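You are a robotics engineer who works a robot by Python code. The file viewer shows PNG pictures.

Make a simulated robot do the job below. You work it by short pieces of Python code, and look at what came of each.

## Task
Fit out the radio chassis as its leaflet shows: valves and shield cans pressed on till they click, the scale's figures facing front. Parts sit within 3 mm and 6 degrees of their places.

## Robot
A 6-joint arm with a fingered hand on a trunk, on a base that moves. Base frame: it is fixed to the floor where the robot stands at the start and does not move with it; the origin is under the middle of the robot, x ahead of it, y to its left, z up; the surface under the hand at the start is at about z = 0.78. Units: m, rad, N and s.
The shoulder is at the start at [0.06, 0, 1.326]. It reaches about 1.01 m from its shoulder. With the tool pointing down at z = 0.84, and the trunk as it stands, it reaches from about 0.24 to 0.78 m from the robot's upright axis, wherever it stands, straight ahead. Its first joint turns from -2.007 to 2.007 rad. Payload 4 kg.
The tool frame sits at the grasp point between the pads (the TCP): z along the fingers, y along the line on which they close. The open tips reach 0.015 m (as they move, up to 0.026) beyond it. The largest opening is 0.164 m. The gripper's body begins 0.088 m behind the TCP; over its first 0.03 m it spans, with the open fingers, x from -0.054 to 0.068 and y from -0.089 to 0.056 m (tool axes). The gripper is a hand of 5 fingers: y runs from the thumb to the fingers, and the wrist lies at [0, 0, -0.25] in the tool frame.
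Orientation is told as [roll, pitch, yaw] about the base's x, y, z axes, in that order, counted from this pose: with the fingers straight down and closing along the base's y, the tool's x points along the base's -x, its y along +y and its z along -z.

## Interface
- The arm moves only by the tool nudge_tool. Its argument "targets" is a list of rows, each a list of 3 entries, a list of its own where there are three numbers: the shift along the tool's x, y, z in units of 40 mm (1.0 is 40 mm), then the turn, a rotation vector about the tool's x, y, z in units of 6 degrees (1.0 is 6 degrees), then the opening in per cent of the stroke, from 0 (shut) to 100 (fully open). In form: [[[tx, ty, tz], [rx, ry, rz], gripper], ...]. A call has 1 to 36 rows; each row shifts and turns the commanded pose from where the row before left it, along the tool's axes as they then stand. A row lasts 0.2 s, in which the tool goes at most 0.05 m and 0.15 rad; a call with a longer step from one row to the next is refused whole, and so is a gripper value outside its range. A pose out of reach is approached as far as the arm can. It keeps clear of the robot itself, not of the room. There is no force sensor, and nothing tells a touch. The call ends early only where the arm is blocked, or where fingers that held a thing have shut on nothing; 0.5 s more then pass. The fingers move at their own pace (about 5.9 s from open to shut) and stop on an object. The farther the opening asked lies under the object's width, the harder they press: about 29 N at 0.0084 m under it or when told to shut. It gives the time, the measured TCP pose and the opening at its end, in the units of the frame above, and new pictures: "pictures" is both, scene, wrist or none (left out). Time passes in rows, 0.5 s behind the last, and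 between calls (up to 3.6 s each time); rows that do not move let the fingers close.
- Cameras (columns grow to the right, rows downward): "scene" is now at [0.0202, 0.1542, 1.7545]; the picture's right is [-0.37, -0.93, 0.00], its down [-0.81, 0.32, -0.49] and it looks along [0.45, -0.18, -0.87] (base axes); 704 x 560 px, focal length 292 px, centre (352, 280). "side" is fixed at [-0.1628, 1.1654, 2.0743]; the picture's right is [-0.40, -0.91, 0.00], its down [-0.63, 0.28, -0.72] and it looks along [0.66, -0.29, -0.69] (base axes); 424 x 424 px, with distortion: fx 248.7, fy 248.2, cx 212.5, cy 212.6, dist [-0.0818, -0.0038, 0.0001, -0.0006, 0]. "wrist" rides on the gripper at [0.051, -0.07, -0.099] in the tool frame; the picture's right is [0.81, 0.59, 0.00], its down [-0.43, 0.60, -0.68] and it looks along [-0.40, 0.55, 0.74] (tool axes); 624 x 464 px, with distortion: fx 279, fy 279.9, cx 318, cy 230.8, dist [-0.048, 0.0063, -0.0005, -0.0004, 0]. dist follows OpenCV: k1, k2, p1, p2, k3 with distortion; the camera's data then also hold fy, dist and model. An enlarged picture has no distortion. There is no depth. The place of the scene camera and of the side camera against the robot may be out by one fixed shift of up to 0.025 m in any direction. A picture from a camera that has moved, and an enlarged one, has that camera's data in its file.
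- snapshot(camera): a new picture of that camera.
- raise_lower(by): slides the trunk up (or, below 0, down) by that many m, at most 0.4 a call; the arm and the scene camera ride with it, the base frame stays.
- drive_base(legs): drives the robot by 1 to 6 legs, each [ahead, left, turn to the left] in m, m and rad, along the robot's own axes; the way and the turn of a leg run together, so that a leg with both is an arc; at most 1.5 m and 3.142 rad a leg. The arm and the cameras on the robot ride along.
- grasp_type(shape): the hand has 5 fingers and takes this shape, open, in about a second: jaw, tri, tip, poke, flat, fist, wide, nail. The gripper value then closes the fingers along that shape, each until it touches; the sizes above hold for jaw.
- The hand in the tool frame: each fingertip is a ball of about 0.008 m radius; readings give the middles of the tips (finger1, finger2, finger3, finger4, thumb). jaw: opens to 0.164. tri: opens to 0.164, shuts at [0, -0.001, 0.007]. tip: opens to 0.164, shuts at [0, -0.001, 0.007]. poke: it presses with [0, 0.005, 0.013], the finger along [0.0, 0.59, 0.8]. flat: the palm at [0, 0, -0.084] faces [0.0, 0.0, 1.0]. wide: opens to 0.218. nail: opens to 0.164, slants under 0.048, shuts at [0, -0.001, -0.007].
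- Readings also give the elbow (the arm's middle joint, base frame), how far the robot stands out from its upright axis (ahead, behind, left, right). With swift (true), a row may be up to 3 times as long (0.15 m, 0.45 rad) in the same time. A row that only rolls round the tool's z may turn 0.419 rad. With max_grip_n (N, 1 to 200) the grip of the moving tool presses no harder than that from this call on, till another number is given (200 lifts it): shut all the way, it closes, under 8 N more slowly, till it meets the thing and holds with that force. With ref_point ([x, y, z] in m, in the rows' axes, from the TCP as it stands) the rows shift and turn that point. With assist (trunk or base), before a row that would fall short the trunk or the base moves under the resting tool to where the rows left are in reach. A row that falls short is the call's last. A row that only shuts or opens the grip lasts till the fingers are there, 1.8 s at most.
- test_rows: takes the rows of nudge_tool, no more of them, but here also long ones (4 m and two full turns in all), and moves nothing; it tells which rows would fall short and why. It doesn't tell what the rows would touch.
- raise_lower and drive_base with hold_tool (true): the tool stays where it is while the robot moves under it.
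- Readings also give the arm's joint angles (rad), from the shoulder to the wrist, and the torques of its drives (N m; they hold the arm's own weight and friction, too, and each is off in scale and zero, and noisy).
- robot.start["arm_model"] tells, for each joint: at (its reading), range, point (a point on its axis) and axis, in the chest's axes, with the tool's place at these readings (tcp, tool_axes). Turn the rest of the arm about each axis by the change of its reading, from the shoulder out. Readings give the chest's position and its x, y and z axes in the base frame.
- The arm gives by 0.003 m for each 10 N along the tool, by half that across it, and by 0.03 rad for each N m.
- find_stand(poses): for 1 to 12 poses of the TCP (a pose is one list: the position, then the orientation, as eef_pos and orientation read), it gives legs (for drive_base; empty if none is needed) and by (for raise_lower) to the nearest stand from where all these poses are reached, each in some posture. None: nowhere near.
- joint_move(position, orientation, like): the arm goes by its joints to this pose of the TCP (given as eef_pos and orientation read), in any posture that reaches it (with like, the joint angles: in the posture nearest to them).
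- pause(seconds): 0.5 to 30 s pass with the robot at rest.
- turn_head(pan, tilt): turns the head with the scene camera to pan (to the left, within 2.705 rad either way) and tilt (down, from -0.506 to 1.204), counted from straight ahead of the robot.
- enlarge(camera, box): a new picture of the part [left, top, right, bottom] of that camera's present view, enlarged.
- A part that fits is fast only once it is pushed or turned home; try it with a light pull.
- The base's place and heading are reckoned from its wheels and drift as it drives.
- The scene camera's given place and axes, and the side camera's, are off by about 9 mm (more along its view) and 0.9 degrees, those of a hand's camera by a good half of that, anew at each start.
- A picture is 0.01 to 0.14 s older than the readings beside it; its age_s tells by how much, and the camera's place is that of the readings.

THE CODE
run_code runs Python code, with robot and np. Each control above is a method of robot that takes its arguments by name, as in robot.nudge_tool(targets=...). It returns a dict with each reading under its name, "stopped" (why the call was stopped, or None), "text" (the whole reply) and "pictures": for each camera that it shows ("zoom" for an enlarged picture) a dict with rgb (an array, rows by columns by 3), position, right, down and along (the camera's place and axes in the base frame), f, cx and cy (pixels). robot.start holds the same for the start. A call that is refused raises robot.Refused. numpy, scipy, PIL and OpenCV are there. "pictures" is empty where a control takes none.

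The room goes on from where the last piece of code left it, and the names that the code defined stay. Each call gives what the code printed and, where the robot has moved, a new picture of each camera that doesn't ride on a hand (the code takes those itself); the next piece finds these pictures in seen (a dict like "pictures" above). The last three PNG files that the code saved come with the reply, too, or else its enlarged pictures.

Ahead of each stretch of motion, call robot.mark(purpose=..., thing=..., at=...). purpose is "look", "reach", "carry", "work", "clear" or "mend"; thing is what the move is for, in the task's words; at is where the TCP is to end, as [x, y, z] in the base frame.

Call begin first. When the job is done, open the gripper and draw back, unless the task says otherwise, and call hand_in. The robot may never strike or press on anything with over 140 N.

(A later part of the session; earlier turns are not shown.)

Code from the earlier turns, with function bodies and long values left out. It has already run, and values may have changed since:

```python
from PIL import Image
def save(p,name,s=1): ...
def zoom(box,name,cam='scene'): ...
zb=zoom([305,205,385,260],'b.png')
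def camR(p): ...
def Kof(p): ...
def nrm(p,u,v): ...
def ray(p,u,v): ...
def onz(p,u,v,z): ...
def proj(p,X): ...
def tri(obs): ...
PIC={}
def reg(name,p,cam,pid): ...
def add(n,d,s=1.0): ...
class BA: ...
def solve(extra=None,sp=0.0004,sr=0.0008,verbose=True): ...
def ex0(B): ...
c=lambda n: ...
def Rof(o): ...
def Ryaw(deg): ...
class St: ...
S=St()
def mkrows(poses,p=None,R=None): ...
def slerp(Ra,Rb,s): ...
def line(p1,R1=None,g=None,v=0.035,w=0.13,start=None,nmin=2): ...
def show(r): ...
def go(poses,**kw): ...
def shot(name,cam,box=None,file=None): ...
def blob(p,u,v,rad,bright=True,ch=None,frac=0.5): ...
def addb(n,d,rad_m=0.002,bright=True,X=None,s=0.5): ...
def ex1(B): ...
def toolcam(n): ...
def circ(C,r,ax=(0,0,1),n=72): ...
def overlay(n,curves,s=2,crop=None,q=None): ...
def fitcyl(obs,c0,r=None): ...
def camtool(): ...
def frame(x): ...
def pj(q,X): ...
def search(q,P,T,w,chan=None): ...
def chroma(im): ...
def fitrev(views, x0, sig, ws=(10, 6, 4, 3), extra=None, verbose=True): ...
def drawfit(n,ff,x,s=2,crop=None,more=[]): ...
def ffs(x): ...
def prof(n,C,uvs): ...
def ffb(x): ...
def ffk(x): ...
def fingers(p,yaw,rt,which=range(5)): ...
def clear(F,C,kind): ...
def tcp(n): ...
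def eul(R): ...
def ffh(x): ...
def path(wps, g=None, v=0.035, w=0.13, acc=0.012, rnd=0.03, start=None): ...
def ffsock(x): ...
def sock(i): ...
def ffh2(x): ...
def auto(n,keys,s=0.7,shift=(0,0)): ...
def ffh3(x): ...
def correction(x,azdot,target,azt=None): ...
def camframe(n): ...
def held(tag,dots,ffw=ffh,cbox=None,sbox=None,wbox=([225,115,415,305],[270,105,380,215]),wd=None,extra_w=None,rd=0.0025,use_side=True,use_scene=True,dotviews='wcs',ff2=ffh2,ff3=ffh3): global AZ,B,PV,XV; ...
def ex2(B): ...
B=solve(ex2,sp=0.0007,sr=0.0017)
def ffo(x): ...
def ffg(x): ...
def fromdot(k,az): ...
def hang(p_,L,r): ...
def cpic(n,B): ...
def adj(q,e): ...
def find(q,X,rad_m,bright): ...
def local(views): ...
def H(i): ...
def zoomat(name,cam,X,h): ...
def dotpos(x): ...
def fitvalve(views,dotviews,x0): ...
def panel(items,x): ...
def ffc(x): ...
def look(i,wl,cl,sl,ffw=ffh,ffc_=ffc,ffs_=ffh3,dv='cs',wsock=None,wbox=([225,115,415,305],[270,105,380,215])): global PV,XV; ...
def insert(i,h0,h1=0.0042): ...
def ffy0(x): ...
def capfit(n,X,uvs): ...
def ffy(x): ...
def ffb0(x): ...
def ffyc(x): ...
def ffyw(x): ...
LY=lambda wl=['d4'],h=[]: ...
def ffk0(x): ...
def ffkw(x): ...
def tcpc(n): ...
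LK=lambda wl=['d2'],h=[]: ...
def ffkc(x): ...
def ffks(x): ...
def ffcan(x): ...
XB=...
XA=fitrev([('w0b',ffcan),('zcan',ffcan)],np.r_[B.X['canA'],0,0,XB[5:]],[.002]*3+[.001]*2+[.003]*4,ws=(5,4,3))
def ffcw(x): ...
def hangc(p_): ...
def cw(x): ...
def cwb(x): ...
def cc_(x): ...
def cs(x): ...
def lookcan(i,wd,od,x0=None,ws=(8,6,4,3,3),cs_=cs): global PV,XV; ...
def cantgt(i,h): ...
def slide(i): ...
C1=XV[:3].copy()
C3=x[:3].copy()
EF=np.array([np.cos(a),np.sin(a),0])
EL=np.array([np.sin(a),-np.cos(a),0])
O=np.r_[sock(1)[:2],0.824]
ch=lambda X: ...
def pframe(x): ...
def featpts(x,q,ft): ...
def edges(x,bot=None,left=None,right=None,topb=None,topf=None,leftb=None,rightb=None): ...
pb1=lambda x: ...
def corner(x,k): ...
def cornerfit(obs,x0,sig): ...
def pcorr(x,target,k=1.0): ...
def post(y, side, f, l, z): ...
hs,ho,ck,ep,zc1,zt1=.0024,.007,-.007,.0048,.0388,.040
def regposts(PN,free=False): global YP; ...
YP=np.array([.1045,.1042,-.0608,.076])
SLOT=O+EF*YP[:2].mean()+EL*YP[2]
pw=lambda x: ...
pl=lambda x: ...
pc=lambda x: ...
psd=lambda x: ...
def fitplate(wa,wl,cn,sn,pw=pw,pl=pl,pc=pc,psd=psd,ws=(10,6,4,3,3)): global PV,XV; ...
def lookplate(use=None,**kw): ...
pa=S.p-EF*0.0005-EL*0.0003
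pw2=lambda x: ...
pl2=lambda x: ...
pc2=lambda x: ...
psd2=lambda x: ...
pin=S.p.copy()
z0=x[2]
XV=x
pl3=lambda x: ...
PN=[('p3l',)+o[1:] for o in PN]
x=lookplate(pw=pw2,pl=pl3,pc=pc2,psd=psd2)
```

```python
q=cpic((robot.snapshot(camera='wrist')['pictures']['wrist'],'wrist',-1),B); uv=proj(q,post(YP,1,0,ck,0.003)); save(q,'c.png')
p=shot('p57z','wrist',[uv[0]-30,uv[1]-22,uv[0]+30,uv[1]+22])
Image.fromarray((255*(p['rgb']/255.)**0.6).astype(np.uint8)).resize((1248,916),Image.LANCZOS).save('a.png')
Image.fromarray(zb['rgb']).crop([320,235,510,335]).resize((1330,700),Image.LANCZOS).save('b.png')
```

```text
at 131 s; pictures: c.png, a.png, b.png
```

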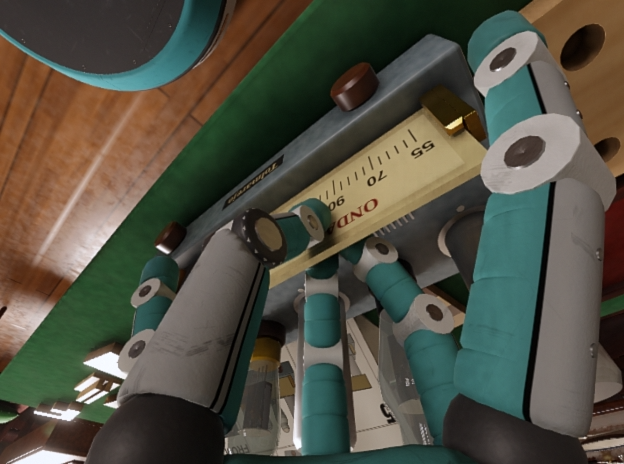

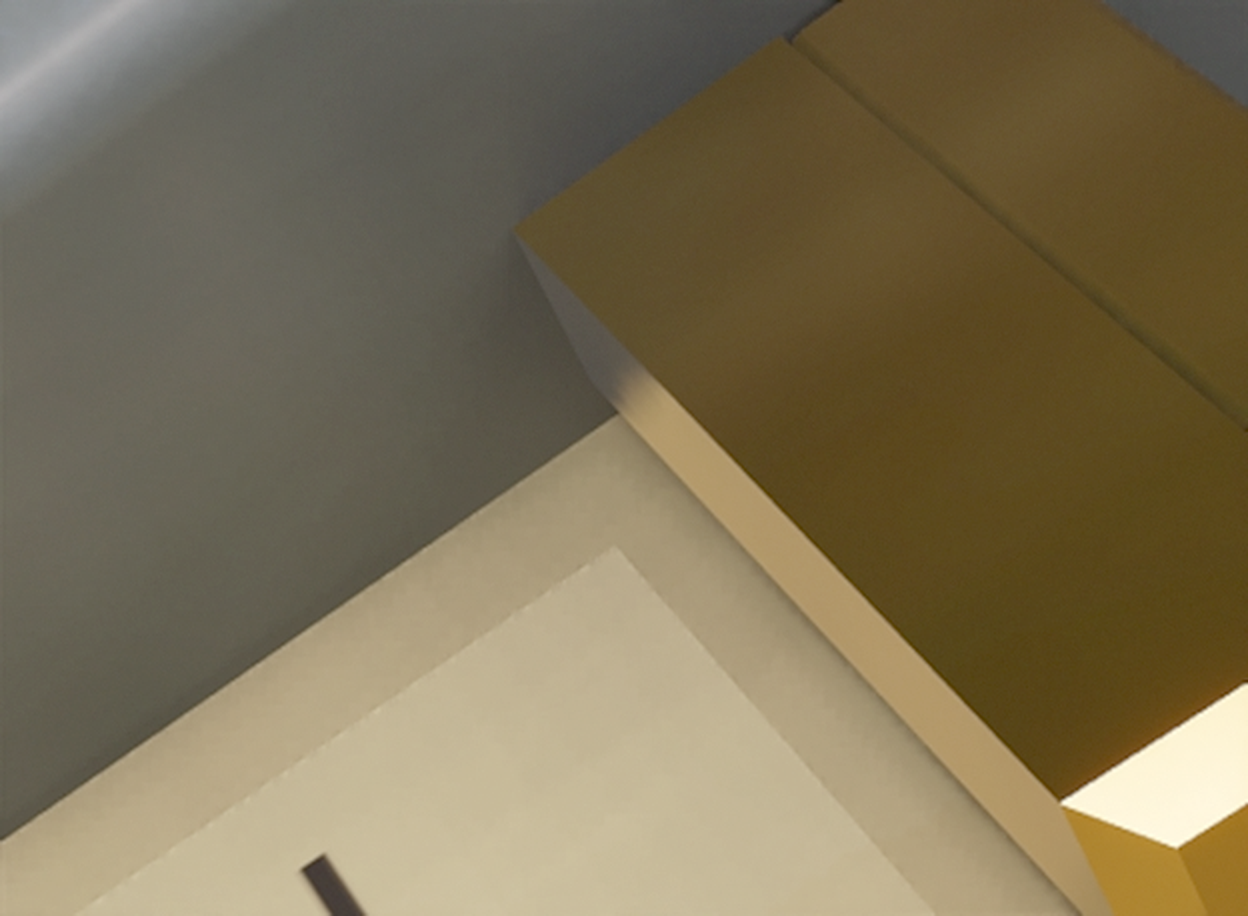

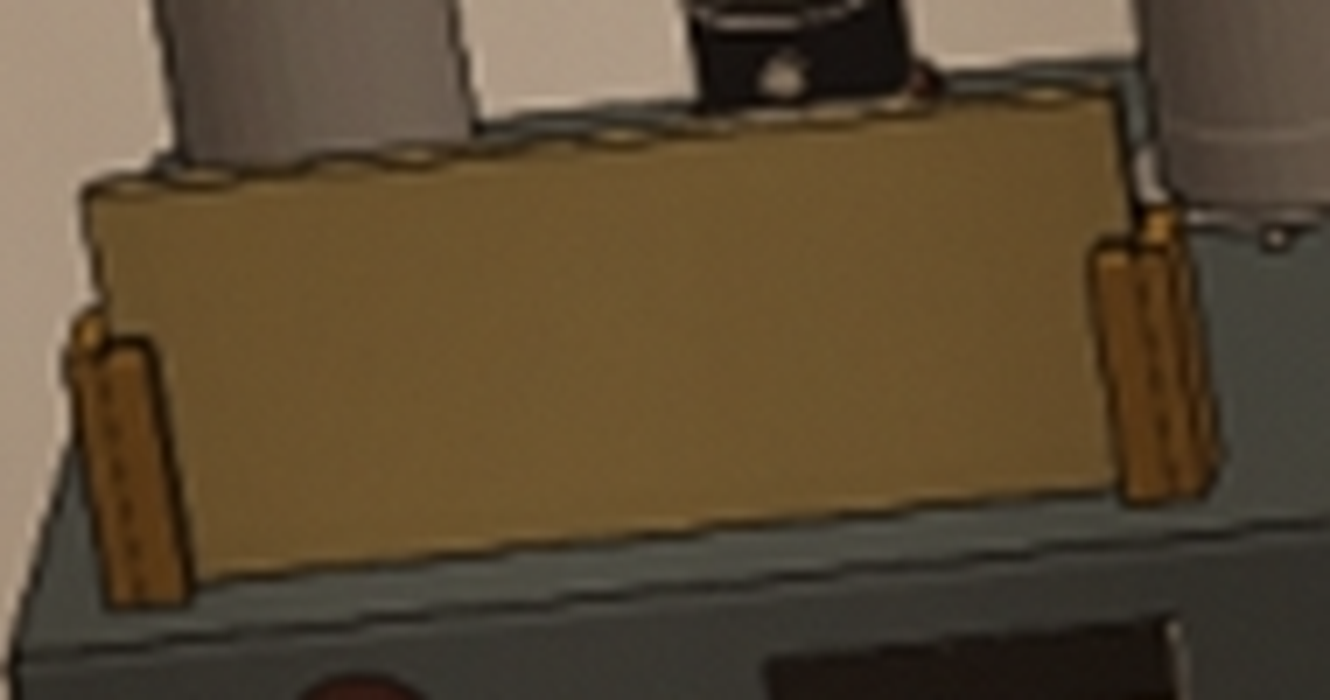

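```python
Hc=np.array([0.49,-0.432,0.79])
save(zoomat('hc','scene',Hc,18),'a.png',2); save(zoomat('hs','side',Hc,12),'b.png',2)
Image.fromarray((255*(PIC['b1s'][0]['rgb'][:300,:300]/255.)**0.6).astype(np.uint8)).resize((900,900),Image.LANCZOS).save('c.png')
```

```text
at 131 s; pictures: a.png, b.png, c.png
```

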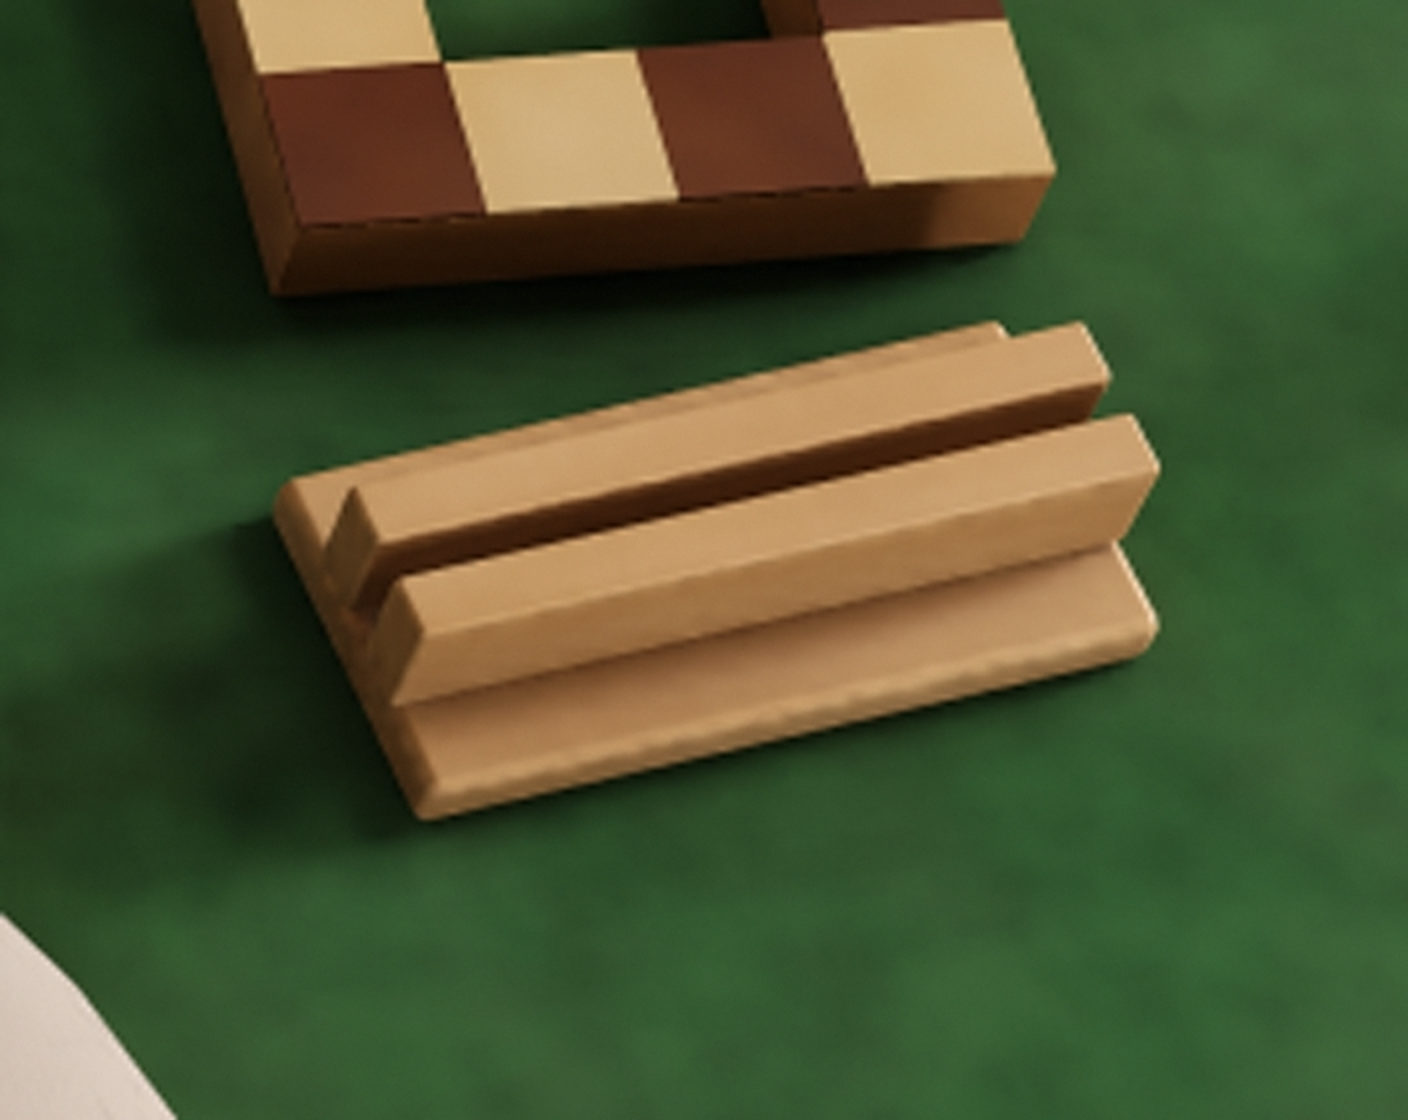

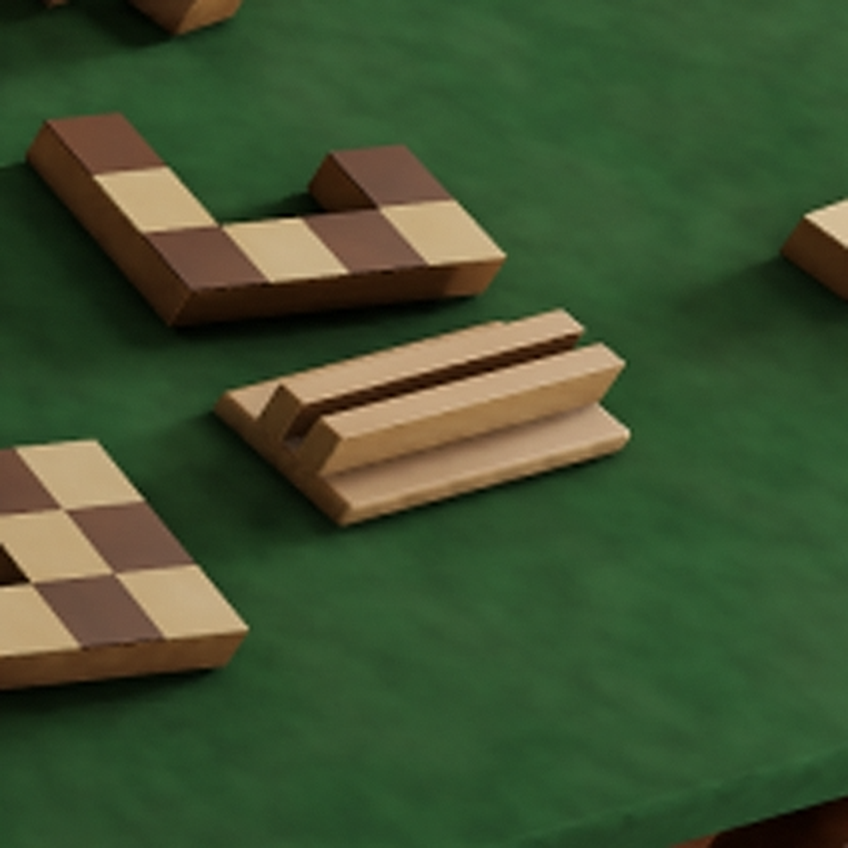

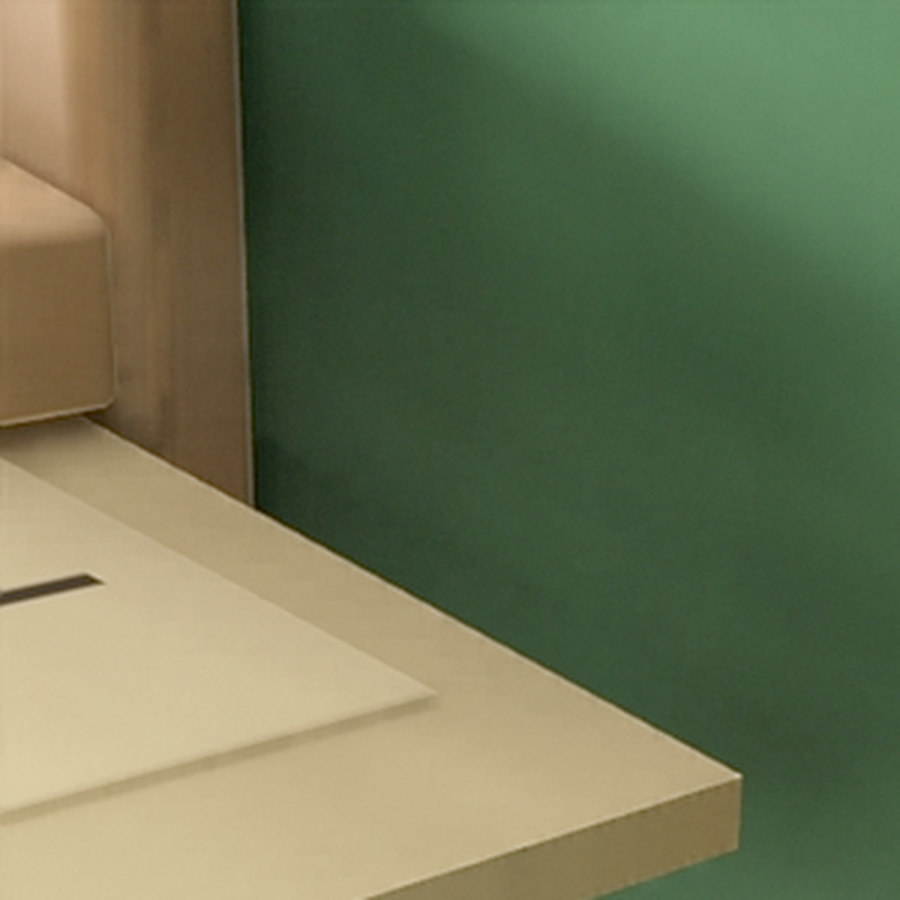

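```python
print(tri([(c('b1s'),36,74),(c('p1a'),361,96.5)]),tri([(c('b1s'),247,259),(c('p1a'),465,69)]))
print('table from can foot',XB[2]-XB[8],XA[2]-XA[8])
print('post foot',[ch(tri([(c('k2p'),223,115),(c('p57z'),257.3,115.8)])[0]),ch(tri([(c('k2p'),189,147),(c('p57z'),296.8,191.3)])[0])])
q=c('p57z')
for F in (0.0015,0.002,0.0025):
    o,d=ray(q,309.8,205.8); X=o+d*(((O+EF*(YP[0]+F))-o)@EF)/(d@EF); o,d=ray(q,296.8,191.3); Y=o+d*(((O+EF*(YP[0]+0.0025))-o)@EF)/(d@EF); print(F,X[2]-Y[2])
print([(i,S.log[i]['joint torques'][1],S.log[i]['eef_pos'][2],S.cmd[i][0][2].round(4)) for i in range(53,58)])
```

```text
(array([ 0.4841, -0.3814,  0.7894]), [2.229588534640102e-05, 2.2295885346383787e-05]) (array([ 0.4963, -0.3574,  0.7908]), [2.451057796618171e-05, 2.451057796634452e-05])
table from can foot 0.7788452533513074 0.7793280226691613
post foot [array([0.1116, 0.0082, 0.0003]), array([0.107 , 0.0082, 0.0004])]
0.0015 0.00017686311930620313
0.002 0.00123558478025787
0.0025 0.002294306441209537
[(53, -22.99, 0.9287, np.float64(0.9267)), (54, -22.69, 0.9172, np.float64(0.9156)), (55, -22.92, 0.9112, np.float64(0.9096)), (56, -19.19, 0.8757, np.float64(0.8716)), (57, -15.04, 0.8738, np.float64(0.8661))]
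at 131 s; pictures: none, as the robot has not moved
```

```python
pin=S.p.copy(); z0=XV[2]
r=go([(pin-[0,0,d],S.R,0) for d in(0.002,0.004,0.005)])
x=lookplate(pw=pw2,pl=pl3,pc=pc2,psd=psd2); print(x[2]-z0)
q=cpic((robot.snapshot(camera='wrist')['pictures']['wrist'],'wrist',-1),B); uv=proj(q,post(YP,1,0,ck,0.003))
p=shot('p58z','wrist',[uv[0]-30,uv[1]-22,uv[0]+30,uv[1]+22])
Image.fromarray((255*(p['rgb']/255.)**0.6).astype(np.uint8)).resize((1248,916),Image.LANCZOS).save('b.png')
```

```text
t 131.4 pos [0.4912, 0.1765, 0.8722] cmd [0.4917 0.1774 0.8611] ori [-0.004, 0.008, -1.769] w 0.0008 stopped None
 q [-0.384, 0.955, 0.0, 1.892, 0.03, 0.295, 0.553] tau [-0.23, -12.89, -0.21, -1.41, -0.17, -0.28, -0.17] chest [-0.0004, 0.0023, 1.3256]
local ('scene', 58) [ 0.      0.0001 -0.      0.0001 -0.      0.0001] {'d4': 0.0}
local ('side', 58) [ 0.      0.      0.     -0.     -0.0001  0.    ] {'d1': 0.0}
matched 4
reg [-0.001  -0.0003  0.0007  0.0007  0.0028 -0.0001] [-1.  -0.9  0.4 -0.3  1.7  0.1 -0.8  0.8 -1.  -0.3  0.7  0.4  1.4 -0.1]
fit [0.4895 0.1752 0.8267 0.0035 0.016  2.9799 0.15   0.0604 0.004 ] 
 sd [0.0001 0.0002 0.0003 0.0051 0.0043 0.0043 0.     0.     0.    ] 
 res [(14, 1.03), (14, 0.77), (14, 0.49), (14, 0.13), (10, 0.05), (14, 0.13), (13, 1.24), (14, 0.73), (14, 0.48), (12, 0.98), (14, 1.0), (14, 0.87), (14, 0.06), (14, 1.24)]
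moved in hand [0.0006 0.0001 0.0023 0.0035 0.0027 0.0027]
left end F,L,z [ 0.0007 -0.0003  0.0028] right end [ 0.0004 -0.0003  0.0027] lean front -0.01635764528359847 lean left -0.0008713228037788491 az 0.11180990037189531
-0.00020384469431189434
at 131 s; pictures: scene, side, a.png, b.png
```

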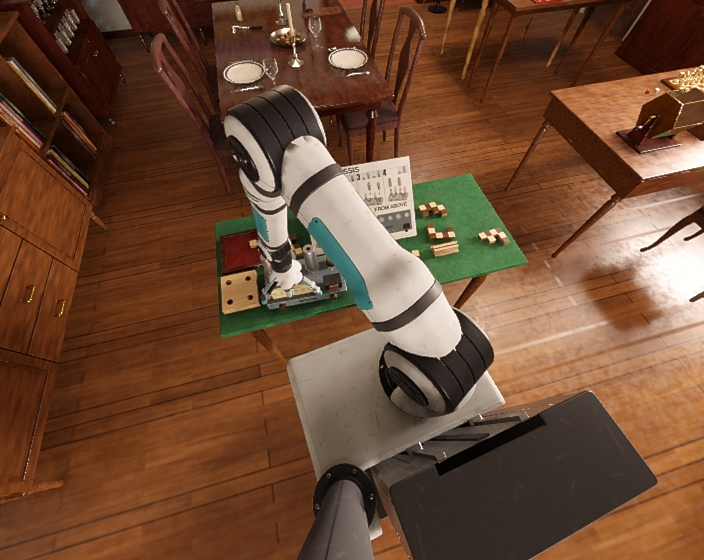

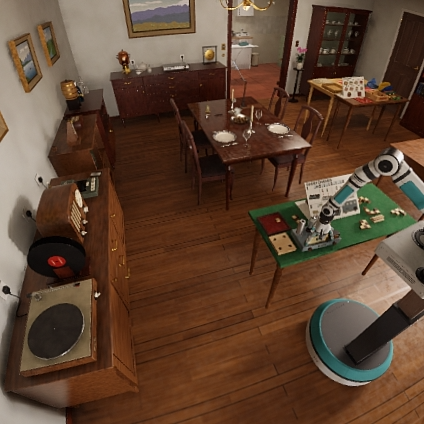

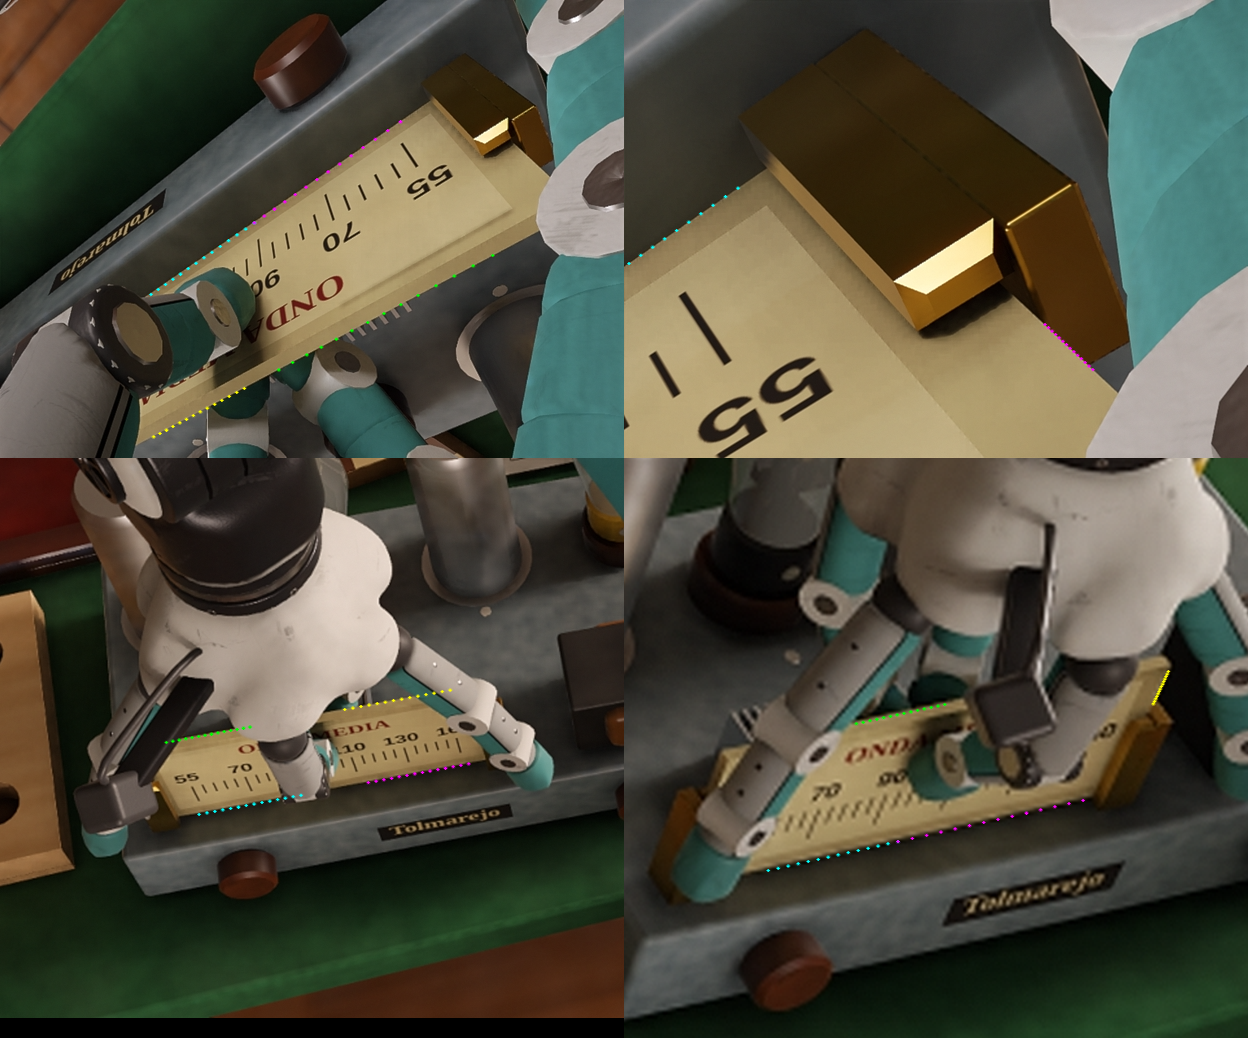

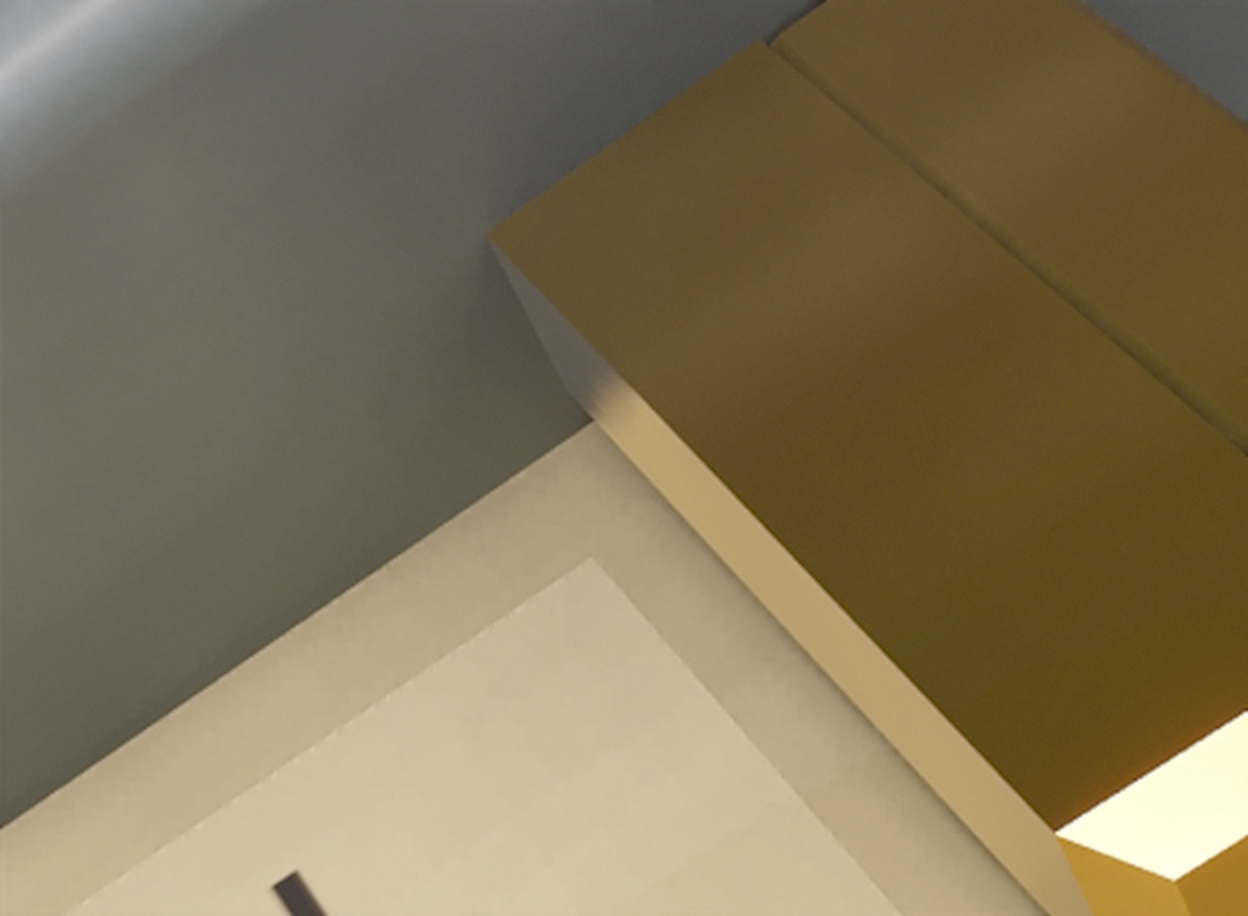

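```python
robot.mark(purpose='clear',thing='scale',at=[float(S.p[0]),float(S.p[1]),1.03])
pn=np.r_[S.p[:2]+EF[:2]*0.0005,0.8698]
r=go([(pn-[0,0,0.004],S.R,0),(pn,S.R,0),(pn,S.R,16)]); print(r['fingertips'])
assert r['grip_width']>0.02
q=cpic((robot.snapshot(camera='wrist')['pictures']['wrist'],'wrist',-1),B); uv=proj(q,post(YP,1,0,ck,0.003))
p=shot('p59z','wrist',[uv[0]-30,uv[1]-22,uv[0]+30,uv[1]+22])
Image.fromarray((255*(p['rgb']/255.)**0.6).astype(np.uint8)).resize((1248,916),Image.LANCZOS).save('a.png')
r=go(path([(np.r_[S.p[:2],1.03],None)],v=0.03,acc=0.007,g=lambda s:16 if s<0.11 else 60))
q=cpic((robot.snapshot(camera='wrist')['pictures']['wrist'],'wrist',-1),B); uv=proj(q,post(YP,1,0,ck,0.02)); save(q,'c.png')
p=shot('p60z','wrist',[uv[0]-30,uv[1]-22,uv[0]+30,uv[1]+22])
Image.fromarray((255*(p['rgb']/255.)**0.6).astype(np.uint8)).resize((1248,916),Image.LANCZOS).save('b.png')
```

```text
t 133.3 pos [0.4895, 0.178, 0.8709] cmd [0.4912 0.1774 0.8698] ori [-0.007, 0.005, -1.768] w 0.025 stopped None
 q [-0.386, 0.951, 0.0, 1.899, 0.03, 0.293, 0.555] tau [-0.4, -23.16, -0.22, -3.58, -0.1, 0.22, -0.17] chest [0.003, 0.0017, 1.3253]
[[0.1107, -0.0357, -0.0089], [0.0117, 0.0175, 0.0074], [-0.0136, 0.0173, 0.0068], [-0.1119, -0.036, -0.0101], [0.0004, -0.021, 0.0066]]
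t 135.8 pos [0.4912, 0.1766, 1.0314] cmd [0.4912 0.1774 1.03  ] ori [-0.007, 0.005, -1.768] w 0.0916 stopped None
 q [-0.384, 0.552, 0.0, 2.037, 0.016, 0.553, 0.569] tau [-0.26, -19.73, -0.27, -6.05, -0.07, 0.27, -0.22] chest [0.0026, 0.0015, 1.3253]
at 136 s; pictures: scene, side, a.png, c.png, b.png
```

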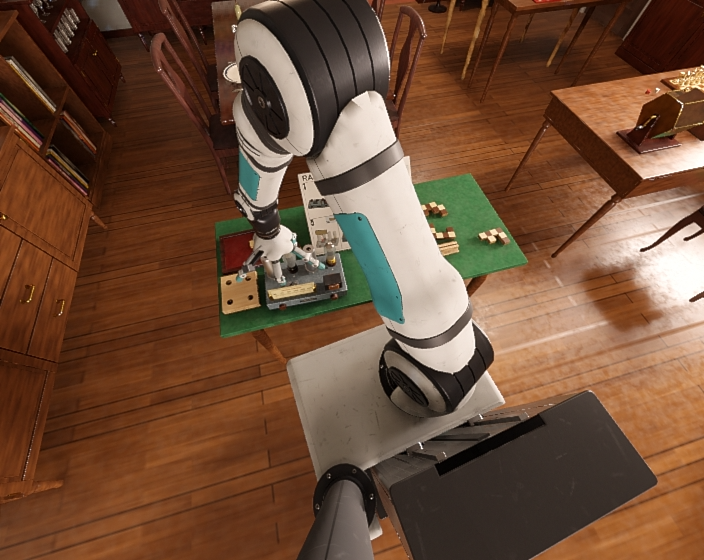

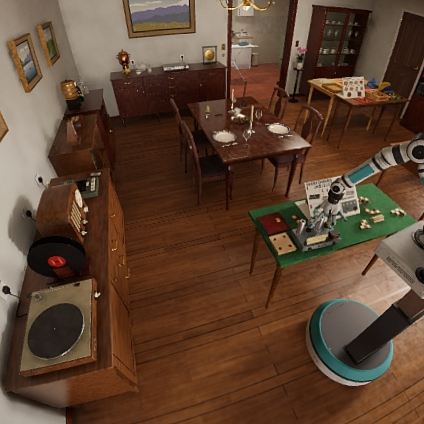

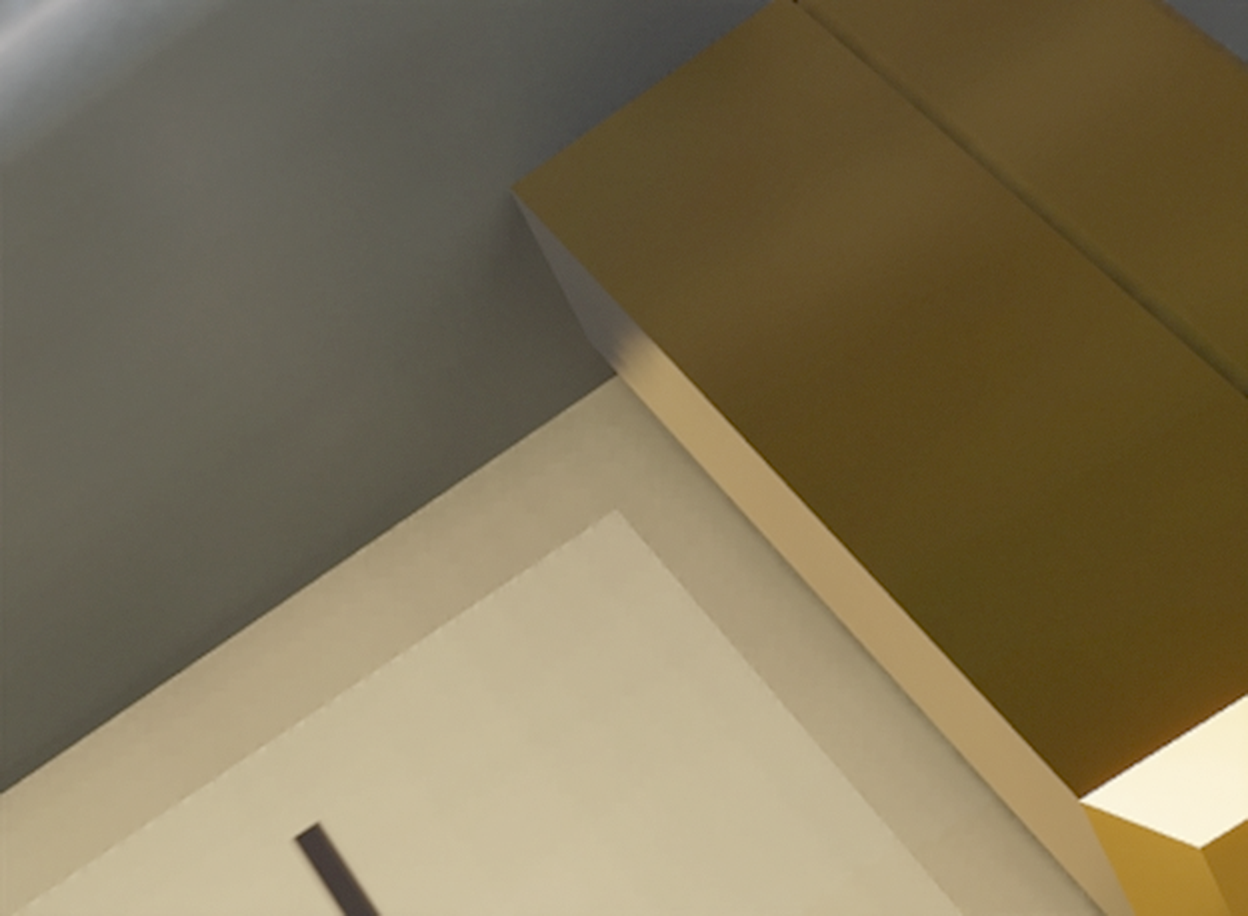

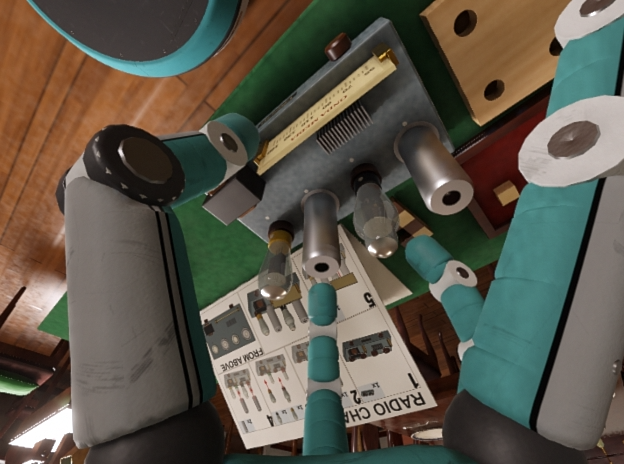

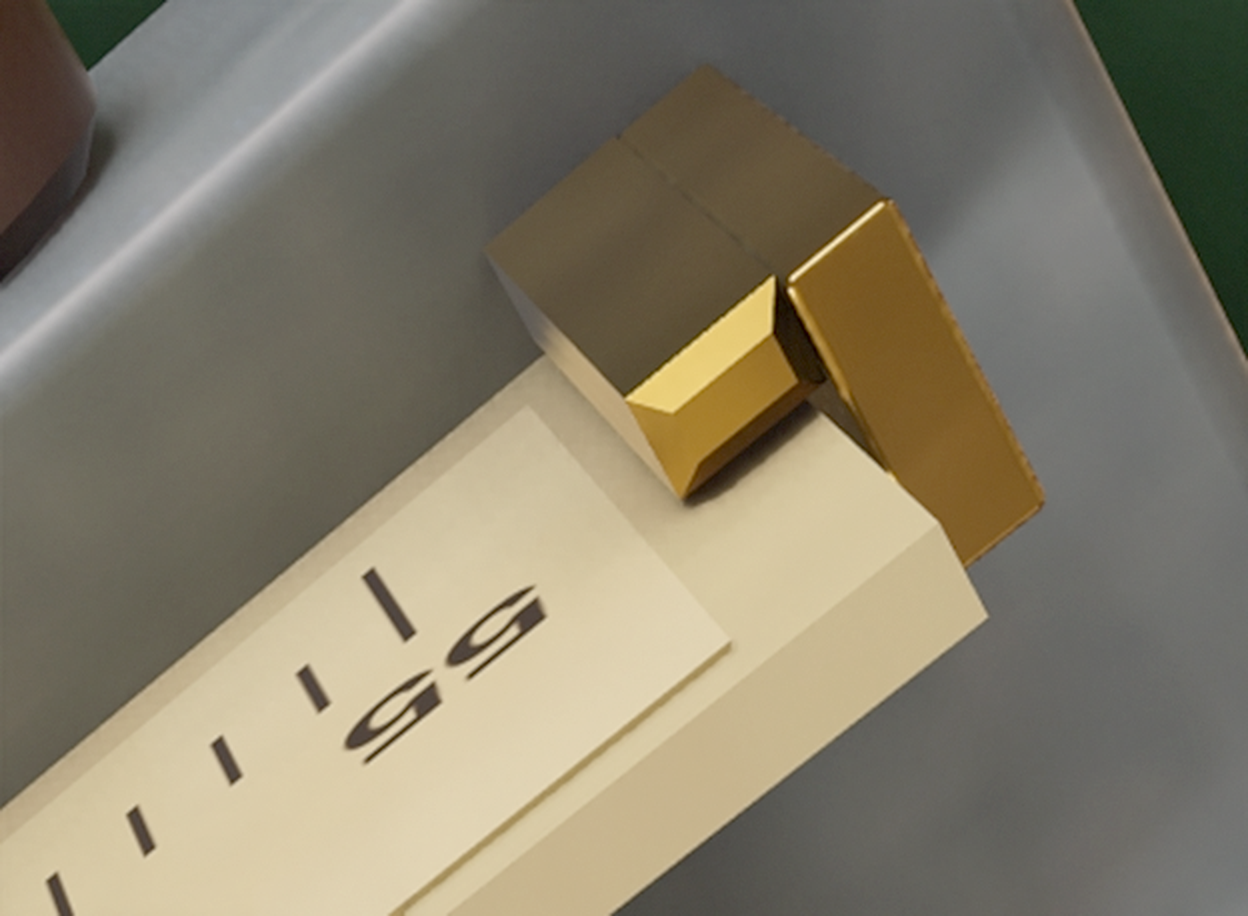

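```python
def anch(n,uv,X):
    q=dict(c(n)); o,d=ray(q,*uv); Y=o+d*(X[2]-o[2])/d[2]; q['position']=o+X-Y; return q
Xb=post(YP,1,ho,ck,0.0003); qa=anch('p59z',(255.3,93.8),Xb); qb=anch('p60z',(241.8,124.8),Xb)
rows=[];rhs=[]
for q,uv in((qa,(309,186.8)),(qb,(272.3,176.8))):
    o,d=ray(q,*uv); o2=ch(o)[[0,2]]; d2=np.array([d@EF,d[2]]); n=np.array([d2[1],-d2[0]]); rows.append(n); rhs.append(n@o2)
Fz=np.linalg.solve(rows,rhs); print('front face foot: F from slot middle',Fz[0]-YP[0],'gap',Fz[1]-0.0003)
print('label corner',ch(tri([(qa,307.8,253.8),(qb,263.8,202.3)])[0]),'post top',ch(tri([(qa,540,399.5),(qb,312.5,199.8)])[0]))
shot('f1','wrist',[230,20,490,310],'a.png'); zoomat('f2','side',O-EL*0.1+EF*0.04+[0,0,.04],28); save(PIC['f2'][0],'b.png',2); shot('f3','side',[245,165,424,275]); save(PIC['f3'][0],'c.png',2)
zoomat('f4','wrist',B.X['d2']+[0,0,.03],120); local([('f4',['d1','d2','d3'])])
for C in (C1,C3): print(fitrev([('f4',cw)],np.r_[C,0,0],[.003]*3+[.03]*2,ws=(5,4,3),verbose=False)-np.r_[C,0,0])
```

```text
front face foot: F from slot middle 0.0019962833442602884 gap 0.0017663260116509974
label corner [0.1067 0.0063 0.0084] post top [0.1117 0.0083 0.039 ]
local ('wrist', 60) [ 0.0003 -0.0007  0.0001 -0.0007 -0.0004 -0.0003] {'d1': 0.4, 'd2': 0.1, 'd3': 0.2}
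[-0.0002  0.0002 -0.0001 -0.0024  0.0041]
[-0.0001  0.0002 -0.0001 -0.0016  0.0021]
at 136 s; pictures: a.png, b.png, c.png
```

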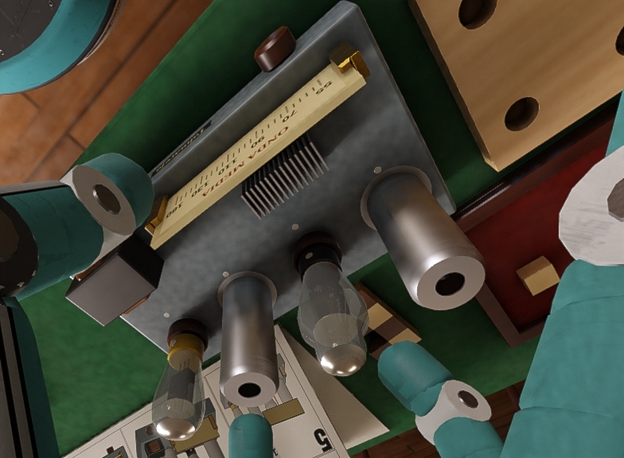

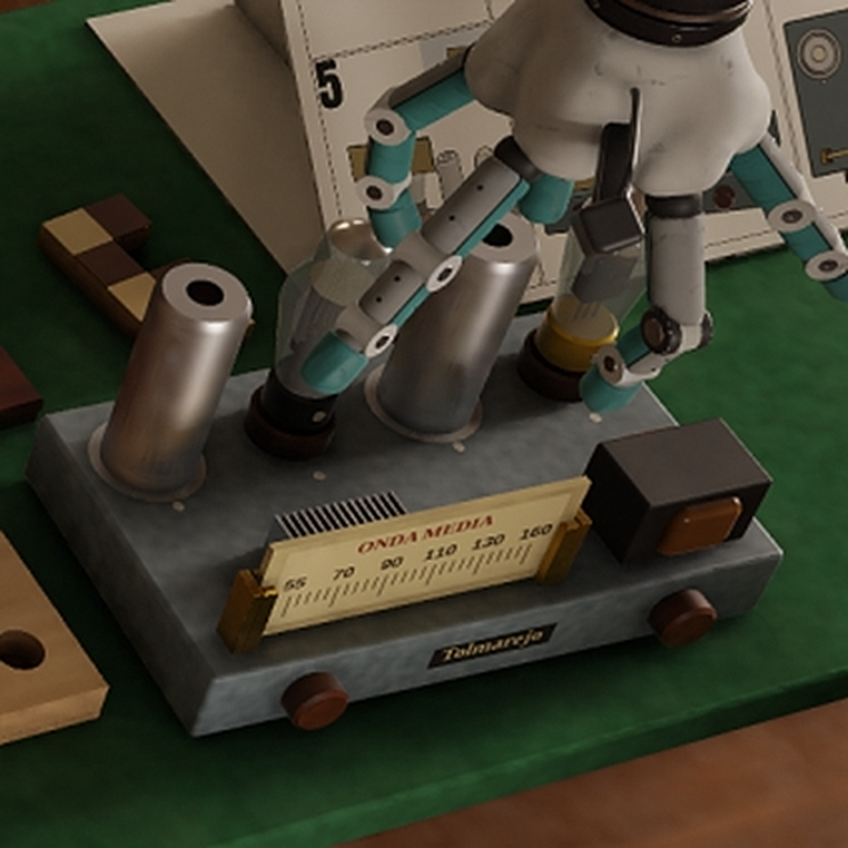

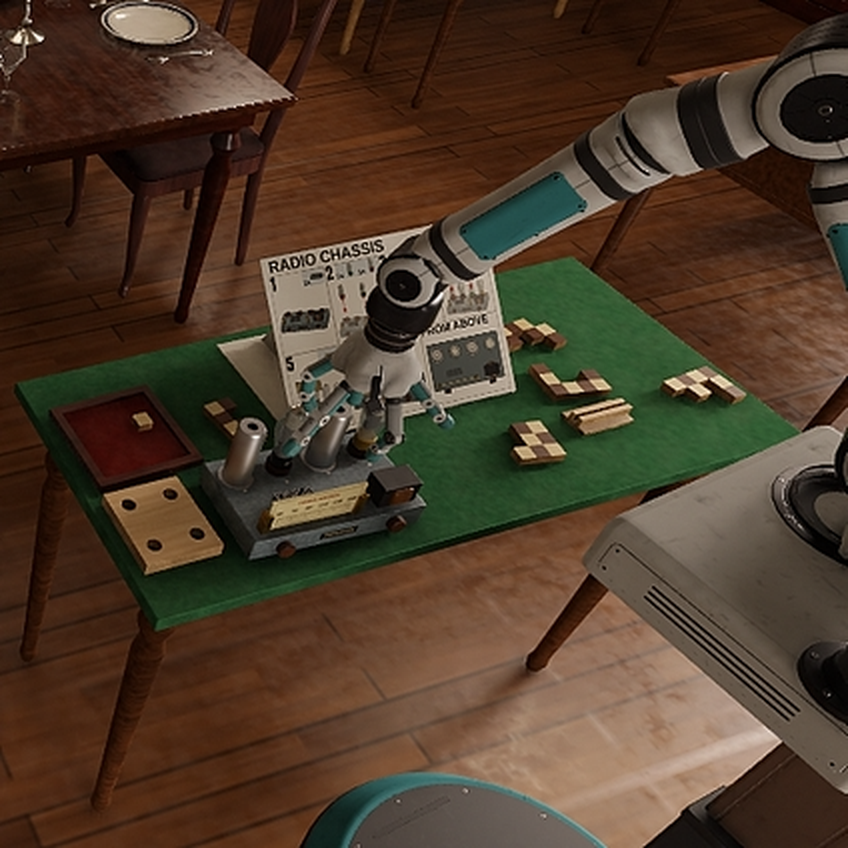

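Request:
hand_in()

```text
Handed in.
```

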